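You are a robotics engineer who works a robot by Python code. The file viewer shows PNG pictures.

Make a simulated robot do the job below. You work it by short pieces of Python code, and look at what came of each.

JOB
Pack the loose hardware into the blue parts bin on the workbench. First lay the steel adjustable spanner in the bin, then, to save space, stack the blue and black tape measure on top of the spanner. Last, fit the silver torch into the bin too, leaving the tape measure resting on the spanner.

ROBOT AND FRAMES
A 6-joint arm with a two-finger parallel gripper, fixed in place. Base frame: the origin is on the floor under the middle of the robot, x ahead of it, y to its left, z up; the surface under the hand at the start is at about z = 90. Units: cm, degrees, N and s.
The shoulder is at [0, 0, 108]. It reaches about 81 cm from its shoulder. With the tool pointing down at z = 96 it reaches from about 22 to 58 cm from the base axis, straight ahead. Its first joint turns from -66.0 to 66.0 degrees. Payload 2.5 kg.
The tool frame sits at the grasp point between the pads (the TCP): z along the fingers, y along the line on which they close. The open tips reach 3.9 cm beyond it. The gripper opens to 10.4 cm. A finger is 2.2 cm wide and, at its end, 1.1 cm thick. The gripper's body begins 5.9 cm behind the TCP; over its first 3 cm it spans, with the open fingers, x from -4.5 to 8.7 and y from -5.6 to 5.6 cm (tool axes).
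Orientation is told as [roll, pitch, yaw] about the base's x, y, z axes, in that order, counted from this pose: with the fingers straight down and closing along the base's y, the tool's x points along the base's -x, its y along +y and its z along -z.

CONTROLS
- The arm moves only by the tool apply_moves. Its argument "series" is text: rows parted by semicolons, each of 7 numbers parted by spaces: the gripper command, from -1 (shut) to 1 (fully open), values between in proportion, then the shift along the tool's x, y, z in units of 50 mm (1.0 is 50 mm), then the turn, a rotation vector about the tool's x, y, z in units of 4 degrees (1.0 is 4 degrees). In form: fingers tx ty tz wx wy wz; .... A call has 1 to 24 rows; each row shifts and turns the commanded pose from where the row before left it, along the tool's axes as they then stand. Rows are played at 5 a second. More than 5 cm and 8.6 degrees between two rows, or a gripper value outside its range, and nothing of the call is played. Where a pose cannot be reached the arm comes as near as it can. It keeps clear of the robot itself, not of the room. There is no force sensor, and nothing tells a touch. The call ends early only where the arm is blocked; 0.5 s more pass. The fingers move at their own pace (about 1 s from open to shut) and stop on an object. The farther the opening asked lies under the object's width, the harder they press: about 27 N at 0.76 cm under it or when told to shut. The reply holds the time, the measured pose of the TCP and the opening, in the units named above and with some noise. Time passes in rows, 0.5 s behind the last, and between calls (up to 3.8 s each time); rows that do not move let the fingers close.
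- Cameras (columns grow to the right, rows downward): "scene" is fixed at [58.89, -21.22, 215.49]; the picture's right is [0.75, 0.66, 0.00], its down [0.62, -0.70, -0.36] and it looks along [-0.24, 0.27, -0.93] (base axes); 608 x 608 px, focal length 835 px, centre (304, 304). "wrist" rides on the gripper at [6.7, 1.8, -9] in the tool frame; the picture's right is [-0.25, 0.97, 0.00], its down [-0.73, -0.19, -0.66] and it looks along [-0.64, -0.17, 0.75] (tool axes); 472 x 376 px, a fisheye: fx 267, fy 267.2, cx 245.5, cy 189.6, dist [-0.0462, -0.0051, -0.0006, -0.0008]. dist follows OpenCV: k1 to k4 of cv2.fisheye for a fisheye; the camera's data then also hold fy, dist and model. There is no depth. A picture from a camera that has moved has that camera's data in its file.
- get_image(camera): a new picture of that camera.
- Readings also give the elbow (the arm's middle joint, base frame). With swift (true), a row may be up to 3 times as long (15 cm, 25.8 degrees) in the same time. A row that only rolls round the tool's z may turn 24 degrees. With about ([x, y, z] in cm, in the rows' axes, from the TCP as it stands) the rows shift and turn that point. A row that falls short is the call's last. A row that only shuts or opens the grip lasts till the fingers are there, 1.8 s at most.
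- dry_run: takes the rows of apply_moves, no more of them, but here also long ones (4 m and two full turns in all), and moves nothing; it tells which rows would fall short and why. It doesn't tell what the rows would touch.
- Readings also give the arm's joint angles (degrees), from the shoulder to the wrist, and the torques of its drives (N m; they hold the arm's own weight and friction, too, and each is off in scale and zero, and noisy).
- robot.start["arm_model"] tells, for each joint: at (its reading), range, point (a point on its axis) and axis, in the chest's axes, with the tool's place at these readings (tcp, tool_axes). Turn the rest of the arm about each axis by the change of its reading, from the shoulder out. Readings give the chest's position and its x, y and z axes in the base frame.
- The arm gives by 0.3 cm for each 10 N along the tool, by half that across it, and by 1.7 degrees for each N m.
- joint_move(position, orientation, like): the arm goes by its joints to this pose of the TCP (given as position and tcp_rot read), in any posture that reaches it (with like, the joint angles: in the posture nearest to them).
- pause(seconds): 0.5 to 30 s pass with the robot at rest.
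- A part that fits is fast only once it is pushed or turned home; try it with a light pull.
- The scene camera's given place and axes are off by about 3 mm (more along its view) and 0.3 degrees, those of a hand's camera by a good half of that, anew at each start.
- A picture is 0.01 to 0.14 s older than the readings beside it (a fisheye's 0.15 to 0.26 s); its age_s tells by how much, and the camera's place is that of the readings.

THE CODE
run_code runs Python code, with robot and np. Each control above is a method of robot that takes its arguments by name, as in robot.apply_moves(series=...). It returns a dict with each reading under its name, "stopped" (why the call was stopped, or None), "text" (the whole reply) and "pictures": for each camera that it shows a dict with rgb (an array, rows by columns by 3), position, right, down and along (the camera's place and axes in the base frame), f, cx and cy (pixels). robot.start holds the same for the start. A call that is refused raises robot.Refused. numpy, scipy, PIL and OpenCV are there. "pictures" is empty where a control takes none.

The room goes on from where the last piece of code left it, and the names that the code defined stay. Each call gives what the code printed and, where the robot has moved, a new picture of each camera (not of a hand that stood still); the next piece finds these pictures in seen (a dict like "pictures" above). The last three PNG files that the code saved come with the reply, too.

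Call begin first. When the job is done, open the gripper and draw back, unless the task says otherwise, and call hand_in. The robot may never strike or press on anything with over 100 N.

Request:
begin()

```text
The code runs in /workdir/runs/start0.
clock: 0.0
position: [34.11, 20.04, 122.36]
tcp_rot: [-0.1, 0.1, 0.0]
grip_width: 10.38
joint angles: [-30.3, 18.2, 0.0, 67.6, -38.4, 115.6, -8.1]
joint torques: [-0.07, -8.6, 0.22, -4.75, 0.05, 0.0, 0.0]
elbow: [11.15, 6.63, 138.57]
chest position: [0.1, 0.0, 108.07]
chest axes: [[1.0, 0.0, 0.0], [0.0, 1.0, 0.0], [0.0, 0.0, 1.0]]
at 0 s; pictures: scene, wrist
```

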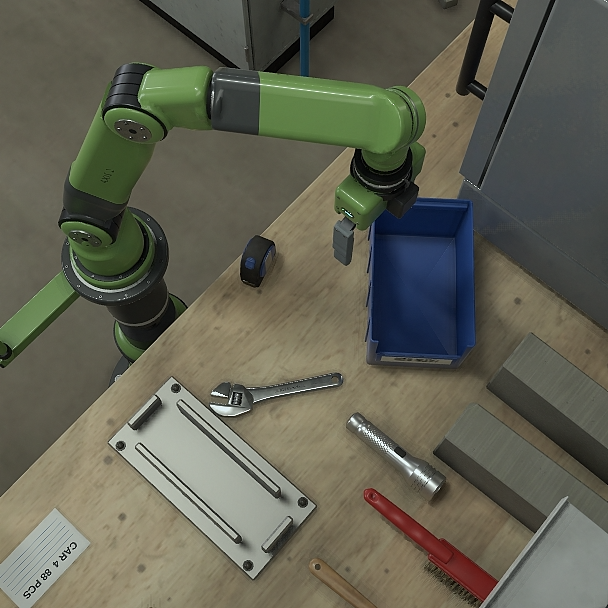

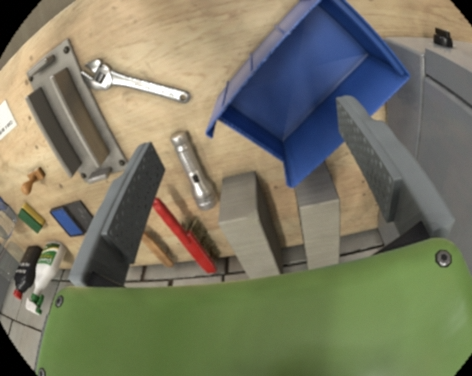

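```python
import json
from PIL import Image
s=robot.start
for k,v in s.items():
    if k!='pictures': print(k, v)
for c,p in s['pictures'].items():
    print(c,{k:(v if k!='rgb' else v.shape) for k,v in p.items()})
im=Image.fromarray(s['pictures']['scene']['rgb'])
im.crop((180,170,500,520)).resize((1280,1400),Image.LANCZOS).save('a.png')
Image.fromarray(s['pictures']['wrist']['rgb']).resize((1416,1128),Image.LANCZOS).save('b.png')
```

```text
stopped None
text clock: 0.0
position: [34.11, 20.04, 122.36]
tcp_rot: [-0.1, 0.1, 0.0]
grip_width: 10.38
joint angles: [-30.3, 18.2, 0.0, 67.6, -38.4, 115.6, -8.1]
joint torques: [-0.07, -8.6, 0.22, -4.75, 0.05, 0.0, 0.0]
elbow: [11.15, 6.63, 138.57]
chest position: [0.1, 0.0, 108.07]
chest axes: [[1.0, 0.0, 0.0], [0.0, 1.0, 0.0], [0.0, 0.0, 1.0]]
clock 0.0
position [34.11, 20.04, 122.36]
tcp_rot [-0.1, 0.1, 0.0]
grip_width 10.38
joint angles [-30.3, 18.2, 0.0, 67.6, -38.4, 115.6, -8.1]
joint torques [-0.07, -8.6, 0.22, -4.75, 0.05, 0.0, 0.0]
elbow [11.15, 6.63, 138.57]
chest position [0.1, 0.0, 108.07]
chest axes [[1.0, 0.0, 0.0], [0.0, 1.0, 0.0], [0.0, 0.0, 1.0]]
arm_model {'at': [-30.31, 18.16, 0.0, 67.61, -38.44, 115.6, -8.14], 'range': [[-64.0, 64.0], [-84.0, 118.0], [0.0, 0.0], [2.0, 147.0], [-164.0, 164.0], [-164.0, 164.0], [-172.0, 172.0]], 'point': [[0.0, 0.0, -11.5], [0.0, 0.0, 0.0], [2.66, 1.56, 9.41], [11.13, 6.5, 30.5], [18.39, 10.75, 33.87], [34.2, 19.99, 35.22], [34.2, 19.99, 28.82]], 'axis': [[0.0, 0.0, -1.0], [-0.5046, 0.8633, 0.0], [0.0, 0.0, 0.0], [-0.5046, 0.8633, 0.0], [0.861, 0.5033, 0.0737], [0.1226, 0.8573, -0.5], [-0.0002, 0.0002, -1.0]], 'slides': [False, False, False, False, False, False, False], 'tcp': [34.19, 19.99, 14.37], 'tool_axes': [[-1.0, 0.0001, 0.0002], [0.0001, 1.0, 0.0002], [-0.0002, 0.0002,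 -1.0]]}
scene {'position': array([ 58.89, -21.22, 215.49]), 'right': array([0.7495, 0.662 , 0.    ]), 'down': array([ 0.6182, -0.6999, -0.3576]), 'along': array([-0.2367,  0.268 , -0.9339]), 'f': 835.2, 'cx': 304.0, 'cy': 304.0, 'age_s': 0.121, 'rgb': (608, 608, 3)}
wrist {'position': array([ 27.56,  21.53, 131.44]), 'right': array([2.527e-01, 9.676e-01, 4.000e-04]), 'down': array([ 0.729 , -0.1907,  0.6574]), 'along': array([ 0.6362, -0.1658, -0.7535]), 'f': 267.0, 'cx': 245.5, 'cy': 189.6, 'fy': 267.2, 'dist': array([-0.0462, -0.0051, -0.0006, -0.0008]), 'model': 'fisheye', 'age_s': 0.199, 'rgb': (376, 472, 3)}
at 0 s; pictures: a.png, b.png
```

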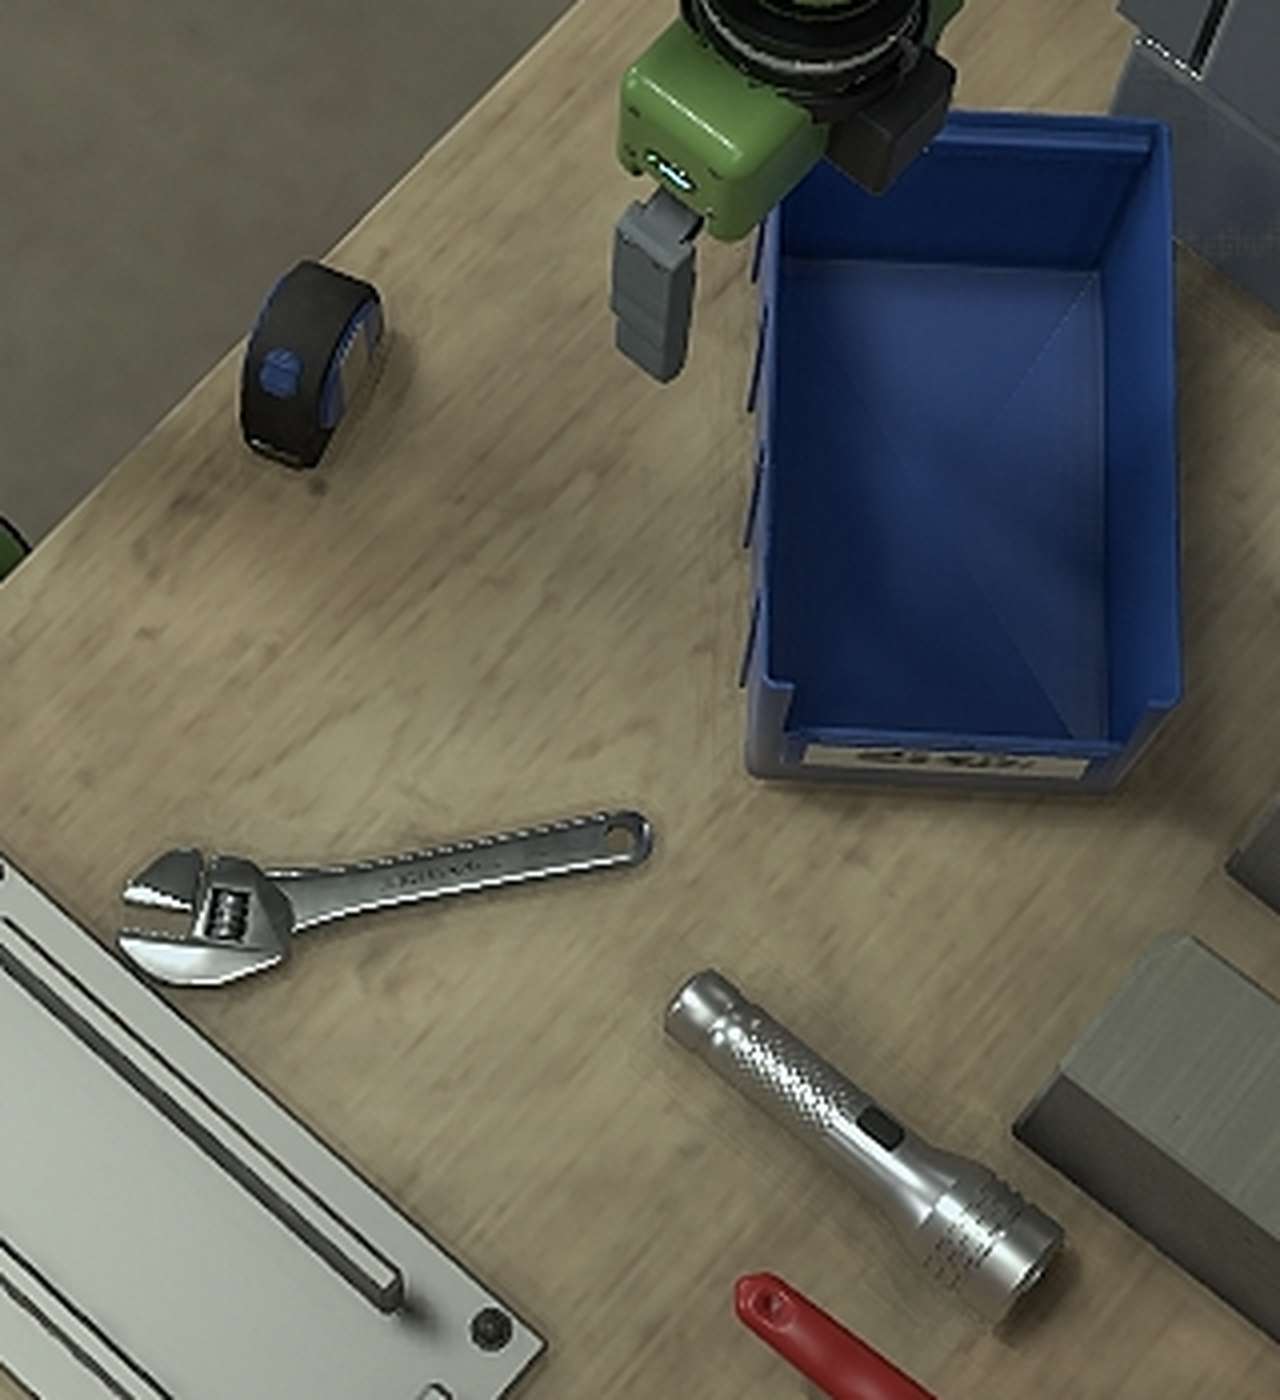

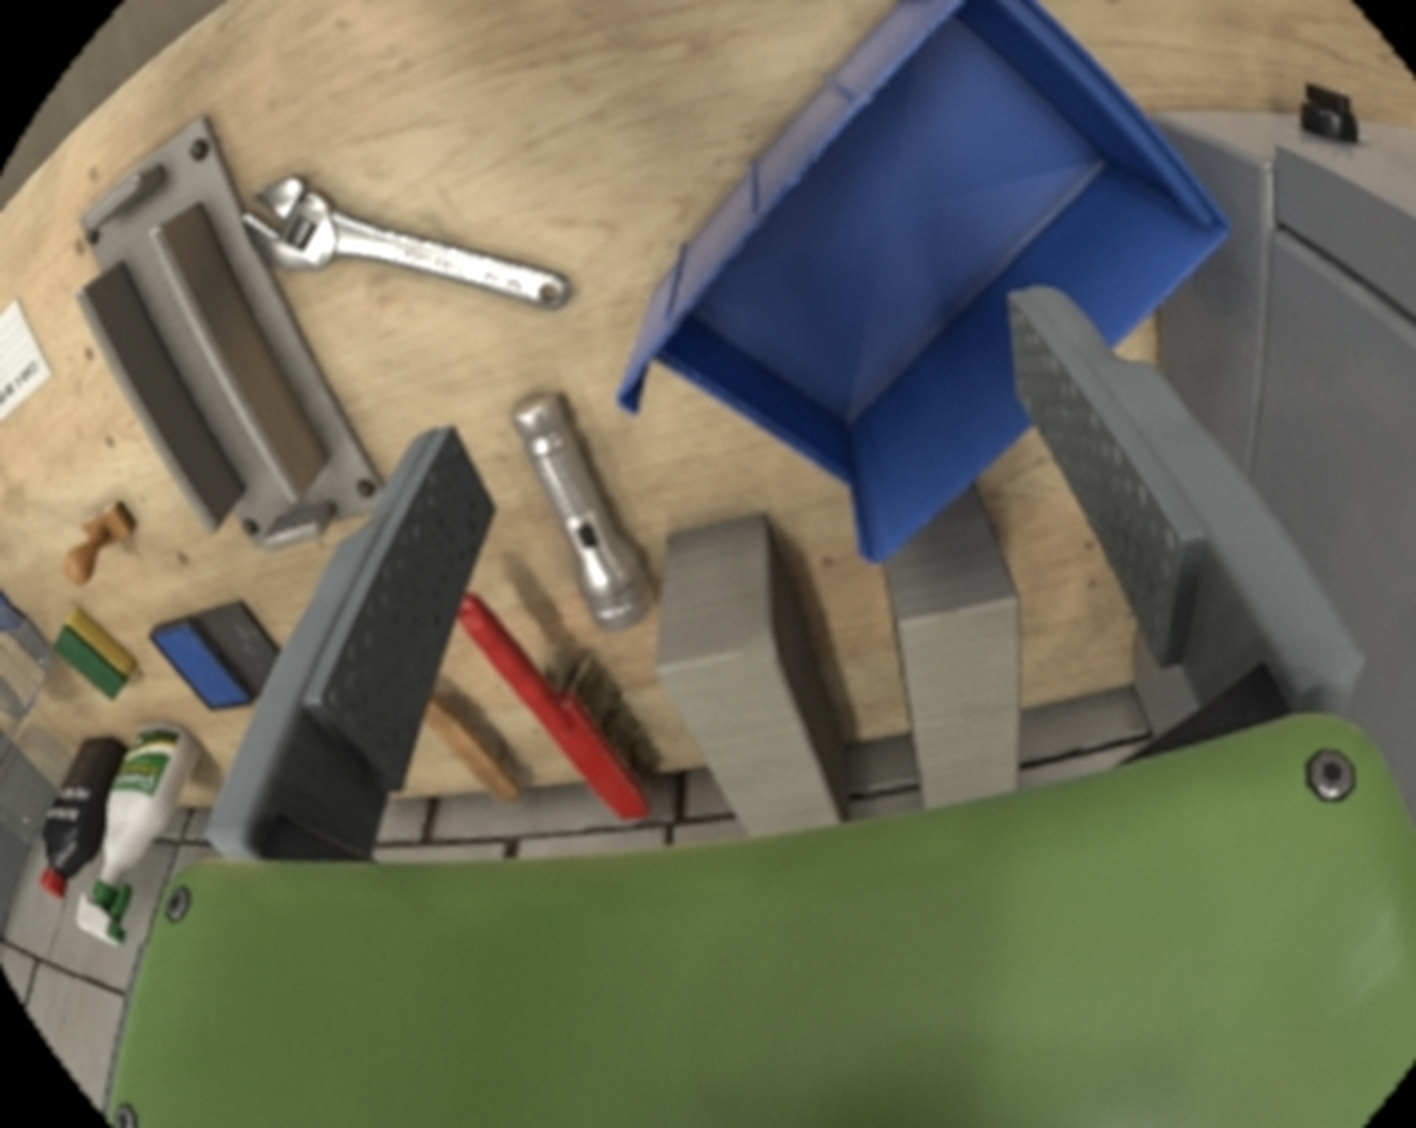

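```python
import cv2
from scipy.spatial.transform import Rotation as Rot
from PIL import ImageDraw
np.set_printoptions(precision=2,suppress=True)
def camR(p): return np.array([p['right'],p['down'],p['along']],float)
def ray(p,u,v):
    if p.get('model')=='fisheye':
        x=(u-p['cx'])/p['f']; y=(v-p['cy'])/p['fy']
        td=np.hypot(x,y); t=td; k=p['dist']
        for _ in range(30):
            t=td/(1+k[0]*t**2+k[1]*t**4+k[2]*t**6+k[3]*t**8)
        d=np.array([x/td*np.sin(t),y/td*np.sin(t),np.cos(t)]) if td>1e-9 else np.array([0,0,1.])
    else:
        d=np.array([(u-p['cx'])/p['f'],(v-p['cy'])/p['f'],1.]); d/=np.linalg.norm(d)
    return np.array(p['position'],float), camR(p).T@d
def proj(p,X):
    X=np.asarray(X,float)
    c=(X-np.array(p['position']))@camR(p).T
    if p.get('model')=='fisheye':
        r=np.hypot(c[...,0],c[...,1])+1e-12; t=np.arctan2(r,c[...,2]); k=p['dist']
        td=t*(1+k[0]*t**2+k[1]*t**4+k[2]*t**6+k[3]*t**8)
        return np.stack([p['cx']+p['f']*td*c[...,0]/r,p['cy']+p['fy']*td*c[...,1]/r],-1)
    return np.stack([p['cx']+p['f']*c[...,0]/c[...,2],p['cy']+p['f']*c[...,1]/c[...,2]],-1)
def onz(p,u,v,z):
    o,d=ray(p,u,v); return o+d*(z-o[2])/d[2]
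def tri(*obs):
    A=np.zeros((3,3));b=np.zeros(3);rs=[]
    for p,u,v in obs:
        o,d=ray(p,u,v); M=np.eye(3)-np.outer(d,d); A+=M;b+=M@o; rs.append((o,M))
    X=np.linalg.solve(A,b)
    return X,np.array([np.linalg.norm(M@(X-o)) for o,M in rs])
S0=s['pictures']['scene'];W0=s['pictures']['wrist']
def sc(x,y): return (S0,180+(x+.5)/4-.5,170+(y+.5)/4-.5)
def wr(x,y): return (W0,(x+.5)/3-.5,(y+.5)/3-.5)
for n,a,b in [('hole',(620,840),(550,291)),('screw',(490,1328),(367,488)),('worm',(227,914),(299,232)),('torch btn',(880,1128),(588,533)),
 ('bin floor back right',(1100,272),(1103,163)),('bin top back right',(1168,122),(1228,230)),('bin top front right',(1178,703),(876,560)),('bin top front left',(768,685),(626,406)),
 ('block top',(1060,1070),(660,668)),('block top',(1180,930),(775,652)),('block bot',(1012,1132),(668,538)),('jaw tip',(120,937),(246,216))]:
    print(n,*tri(sc(*a),wr(*b)))
print('tape',onz(*sc(310,370),93))
def ortho(p,z,x0,x1,y0,y1,res=20):
    # x up, y left
    xs=np.arange(x1,x0,-1/res); ys=np.arange(y1,y0,-1/res)
    X=np.stack(list(np.meshgrid(xs,ys,indexing='ij'))+[np.full((len(xs),len(ys)),z)],-1)
    uv=proj(p,X).astype(np.float32)
    im=Image.fromarray(cv2.remap(p['rgb'],uv[...,0],uv[...,1],cv2.INTER_CUBIC))
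    d=ImageDraw.Draw(im)
    st=5 if res<30 else 2
    for x in range(int(np.ceil(x0/st))*st,int(x1)+1,st):
        for y in range(int(np.ceil(y0/st))*st,int(y1)+1,st):
            u=(y1-y)*res;v=(x1-x)*res
            d.line([u-4,v,u+4,v],fill=(255,255,0));d.line([u,v-4,u,v+4],fill=(255,255,0))
        d.text((2,(x1-x)*res-12),str(x),fill=(255,0,0))
    for y in range(int(np.ceil(y0/st))*st,int(y1)+1,st): d.text(((y1-y)*res+2,2),str(y),fill=(255,0,0))
    return im
ortho(S0,90,10,75,-25,50,16).save('a.png')
```

```text
hole [39.37  8.11 91.92] [0.1 0.1]
screw [47.83 -8.9  91.9 ] [0.14 0.14]
worm [30.36 -4.08 92.69] [0.18 0.18]
torch btn [53.81  5.48 94.35] [0.04 0.04]
bin floor back right [38.42 38.54 92.53] [0.36 0.36]
bin top back right [ 38.47  39.65 103.65] [0.43 0.43]
bin top front right [ 52.52  21.95 103.29] [0.23 0.23]
bin top front left [ 41.46  13.17 103.54] [0.15 0.15]
block top [ 57.56   9.34 102.65] [0.06 0.06]
block top [ 57.61  15.75 102.96] [0.04 0.04]
block bot [57.46  9.2  91.64] [0.06 0.06]
jaw tip [27.83 -7.35 92.21] [0.18 0.18]
tape [17.47 14.34 93.  ]
at 0 s; pictures: a.png
```

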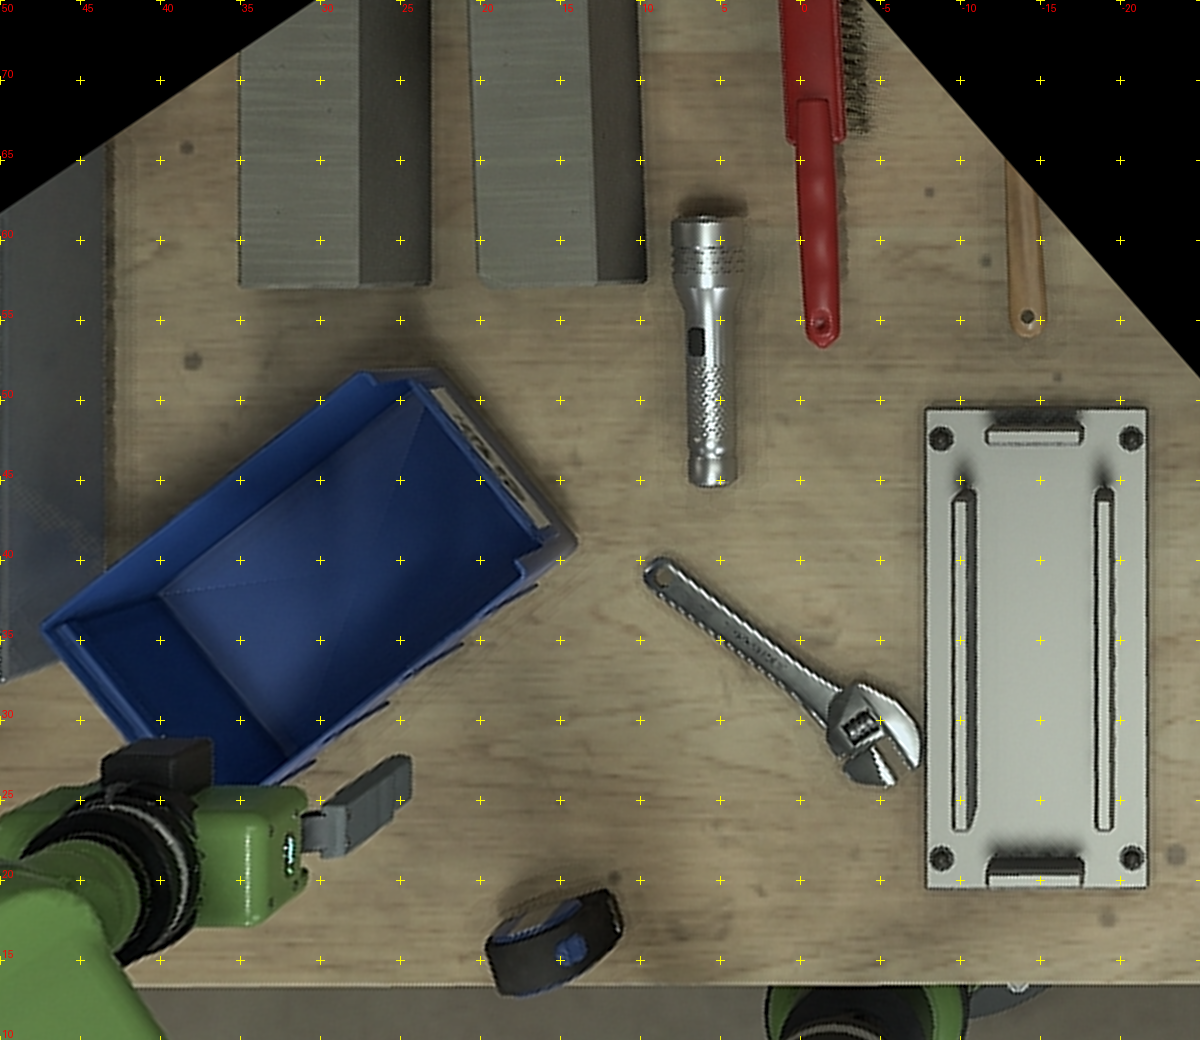

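```python
R0=np.diag([-1.,1,-1])
def Rrpy(r): return Rot.from_euler('xyz',r,degrees=True).as_matrix()@R0
def rpy(R): return Rot.from_matrix(R@R0).as_euler('xyz',degrees=True)
st={'p':np.array(s['position'],float),'R':Rrpy(s['tcp_rot']),'g':1.0,'last':s}
def gcmd(w): return float(np.clip(w/10.4*2-1,-1,1))
def mkrows(p0,Ra,p1,Rb,g,step=2.5,astep=6,n=None,ease=True):
    rv=Rot.from_matrix(Ra.T@Rb).as_rotvec()
    D=np.linalg.norm(p1-p0);A=np.degrees(np.linalg.norm(rv))
    if n is None: n=max(1,int(np.ceil(max(D/step,A/astep))))
    w=np.ones(n)
    if ease and n>=3: w=np.r_[0.5,np.ones(n-1),0.5]
    ts=np.r_[0,np.cumsum(w)/w.sum()]
    rows=[]
    for a,b in zip(ts[:-1],ts[1:]):
        Rk=Ra@Rot.from_rotvec(rv*a).as_matrix()
        t=Rk.T@(p1-p0)*(b-a)/5; ww=np.degrees(rv)*(b-a)/4
        rows.append([g,*t,*ww])
    return rows
def ser(rows): return '; '.join(' '.join('%.5f'%x for x in r) for r in rows)
def brief(r): print('t',r['clock'],'pos',r['position'],'rot',r['tcp_rot'],'w',r['grip_width'],'stop',r['stopped'],'\n   q',r['joint angles'],'tau',r['joint torques'])
def play(rows,verbose=True):
    for i in range(0,len(rows),24):
        r=robot.apply_moves(series=ser(rows[i:i+24])); st['last']=r
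        if r['stopped']: print('STOPPED',r['text']); break
    if verbose: brief(r)
    return r
def toR(o): 
    o=np.asarray(o,float); return o if o.shape==(3,3) else Rrpy(o)
def go(p=None,o=None,g=None,step=2.5,astep=6,verbose=True):
    p1=st['p'].copy() if p is None else np.array(p,float); Rb=st['R'] if o is None else toR(o)
    if g is not None: st['g']=g
    r=play(mkrows(st['p'],st['R'],p1,Rb,st['g'],step,astep),verbose)
    if r['stopped']:
        st['p']=np.array(r['position'],float);st['R']=Rrpy(r['tcp_rot']); raise RuntimeError('stopped')
    st['p']=p1;st['R']=Rb
    e=np.array(r['position'])-p1
    if verbose: print('   err',e,np.degrees(Rot.from_matrix(Rrpy(r['tcp_rot'])@Rb.T).as_rotvec()))
    return r
def dry(*poses):
    rows=[];p0=st['p'];Ra=st['R']
    for p,o in poses:
        p=np.array(p,float);Rb=toR(o); rows+=mkrows(p0,Ra,p,Rb,st['g'],n=2,ease=False);p0=p;Ra=Rb
    r=robot.dry_run(series=ser(rows)); print(r['text'])
shots={}
def snap(name,cam='wrist'):
    r=robot.get_image(camera=cam); shots[name]=r['pictures'][cam]; return shots[name]
def big(p,fn,k=3,box=None):
    im=Image.fromarray(p['rgb'])
    if box: im=im.crop(box)
    im.resize((im.width*k,im.height*k),Image.LANCZOS).save(fn)
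dry(([38,26,118],[0,0,-51.5]))
dry(([22,16,115],[0,0,-67]),([18.5,13.5,110],[0,0,-67]),([18.5,13.5,96],[0,0,-67]))
dry(([34,1,110],[0,0,52]),([34,1,95],[0,0,52]))
dry(([34,1,110],[0,0,-127]),([34,1,95],[0,0,-127]))
dry(([52,5,110],[0,0,0]),([52,5,95],[0,0,0]))
```

```text
every row is in reach
every row is in reach
every row is in reach
every row is in reach
every row is in reach
at 0 s; pictures: scene, wrist
```

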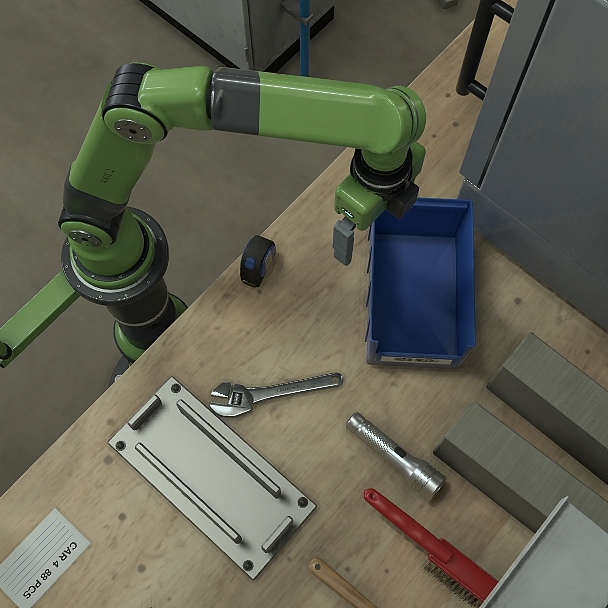

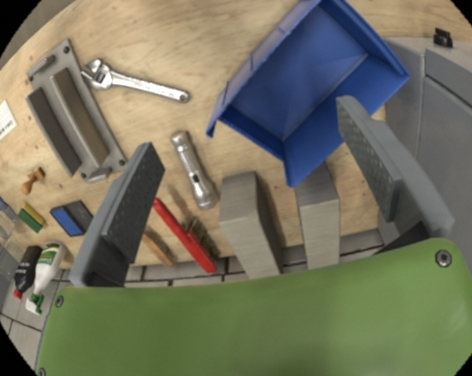

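```python
go([33,24,120],[0,0,0]); snap('A')
go([30,24,118],[0,0,-51.5]); snap('B'); 
go([21,20,114],[0,0,-67]); snap('C'); snap('Cs','scene')
big(shots['A'],'a.png');big(shots['B'],'b.png');big(shots['C'],'c.png')
```

```text
t 0.9 pos [33.18, 24.2, 120.16] rot [-0.2, 0.1, 0.0] w 10.38 stop None 
   q [-36.0, 20.2, 0.0, 69.5, -35.6, 110.0, 0.5] tau [0.63, -9.35, 0.2, -4.28, 0.09, -0.1, -0.03]
   err [0.18 0.2  0.16] [-0.2  0.1  0. ]
t 3.4 pos [30.1, 24.12, 118.14] rot [-0.2, -0.2, -51.3] w 10.38 stop None 
   q [-38.6, 15.5, 0.0, 80.6, -31.4, 101.2, 58.6] tau [0.75, -8.35, 0.1, -4.38, 0.13, -0.08, -0.07]
   err [0.1  0.12 0.14] [-0.28  0.03  0.2 ]
t 5.1 pos [21.04, 20.04, 114.09] rot [0.4, 0.1, -66.9] w 10.38 stop None 
   q [-43.6, -0.7, 0.0, 109.4, -24.3, 84.1, 86.2] tau [0.15, -5.15, 0.22, -4.98, -0.07, 0.07, -0.03]
   err [0.04 0.04 0.09] [ 0.25 -0.33  0.1 ]
at 5 s; pictures: scene, wrist, a.png, b.png, c.png
```

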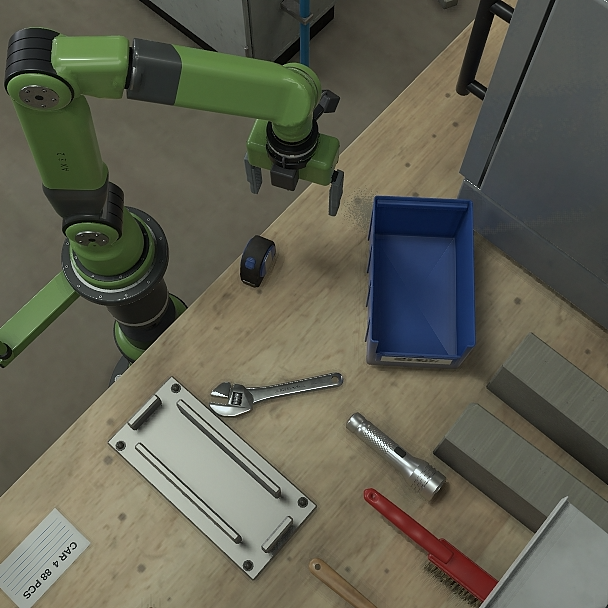

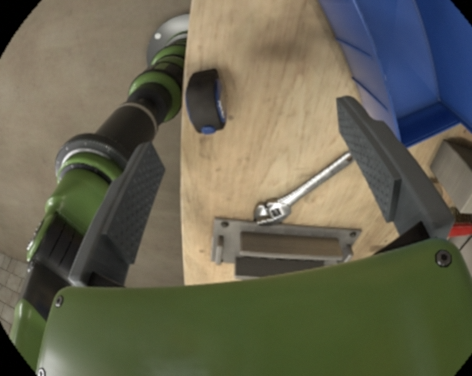

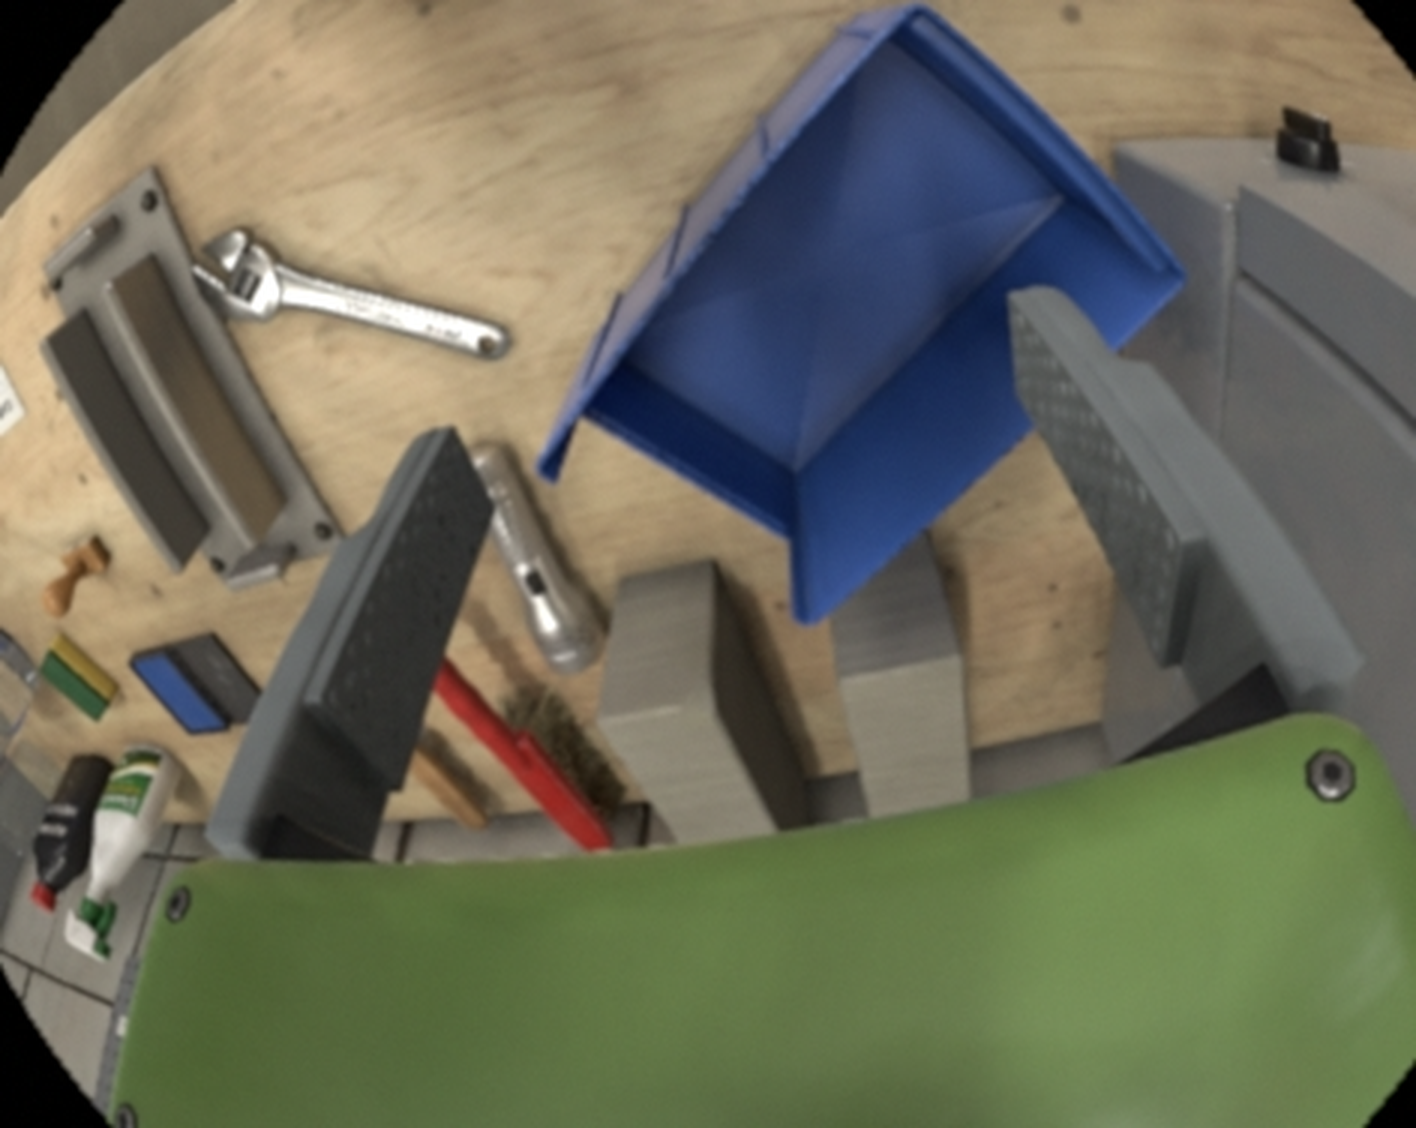

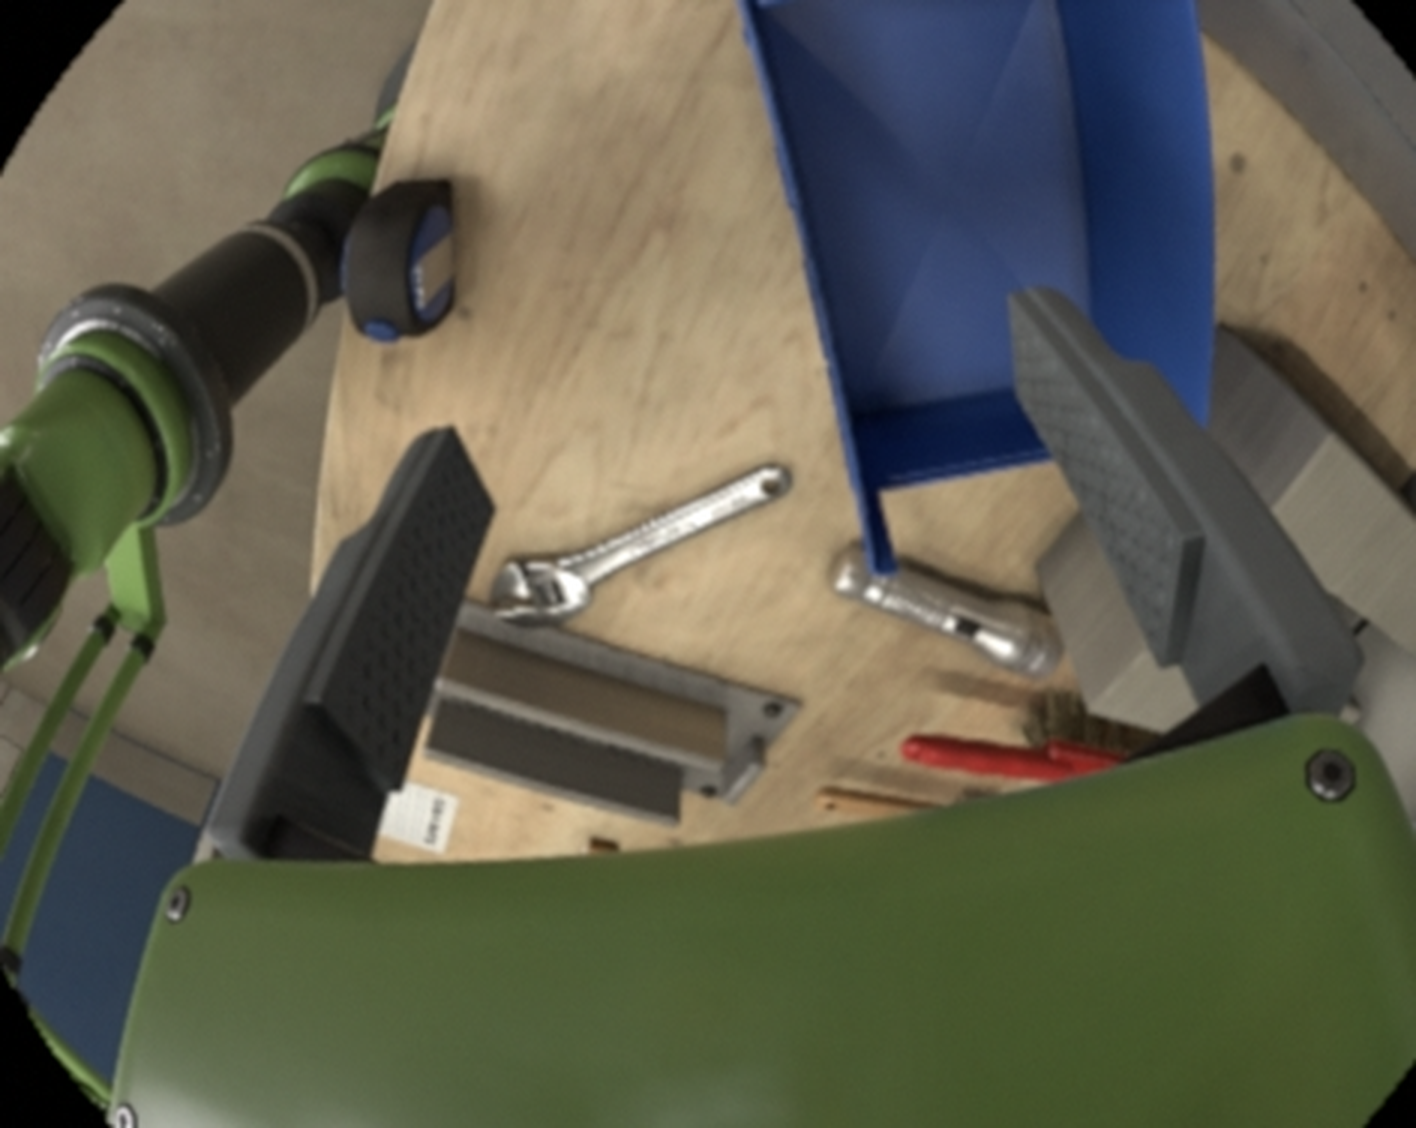

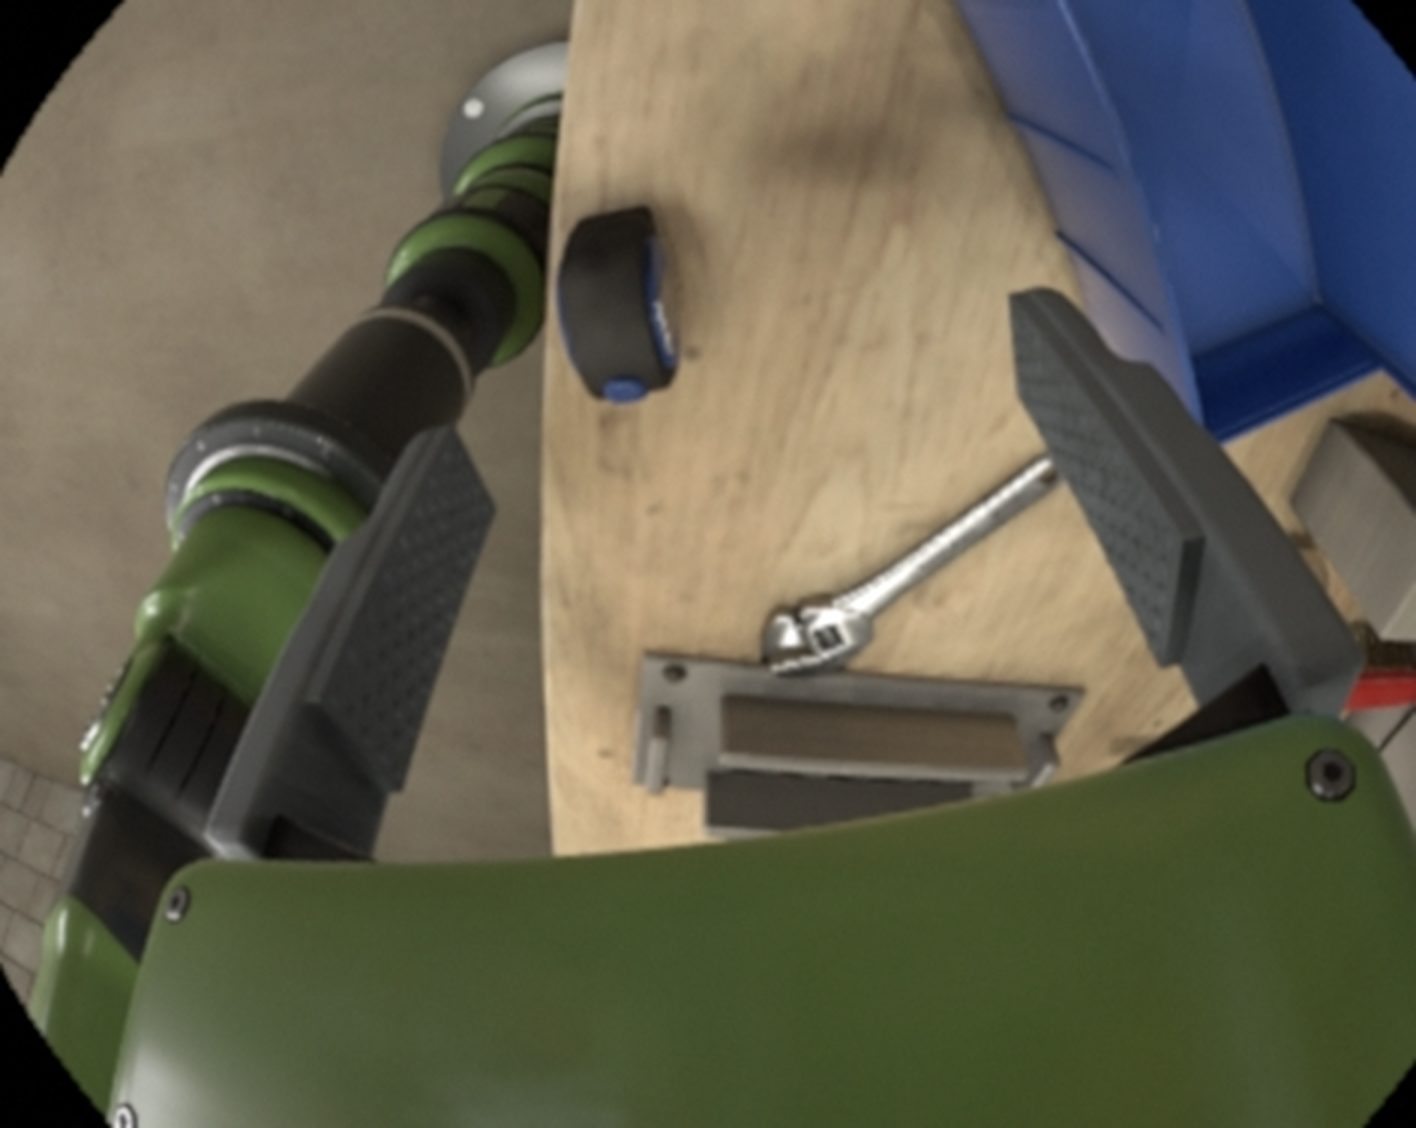

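```python
def snapw(name):
    robot.pause(seconds=0.5); return snap(name)
go([35,4,110],[0,0,-127.5]); snapw('D')
go([33,1,101],[0,0,-127.5]); snapw('E'); snap('Es','scene')
go([30,-1,101],[0,0,-40]); snapw('F')
big(shots['D'],'a.png');big(shots['E'],'b.png');big(shots['F'],'c.png')
```

```text
t 8.0 pos [34.94, 4.13, 109.77] rot [0.0, 0.1, -127.5] w 10.38 stop None 
   q [-6.7, 12.0, 0.0, 103.0, -21.5, 76.7, 112.6] tau [-0.45, -7.52, 0.15, -4.32, -0.07, -0.11, 0.04]
   err [-0.06  0.13 -0.23] [ 0.08 -0.06 -0.  ]
t 9.9 pos [33.08, 1.33, 101.25] rot [0.0, 0.0, -127.5] w 10.38 stop None 
   q [-2.0, 16.2, 0.0, 118.1, -14.0, 53.3, 115.4] tau [0.36, -7.58, 0.07, -3.77, 0.01, 0.0, 0.02]
   err [0.08 0.33 0.25] [0. 0. 0.]
t 14.0 pos [30.14, -1.14, 101.13] rot [0.4, 0.1, -39.6] w 10.38 stop None 
   q [2.3, 12.1, 0.0, 124.6, -12.6, 50.3, 23.8] tau [0.15, -6.51, 0.02, -3.46, 0.06, 0.06, -0.02]
   err [ 0.14 -0.14  0.13] [ 0.37 -0.18  0.4 ]
at 15 s; pictures: scene, wrist, a.png, b.png, c.png
```

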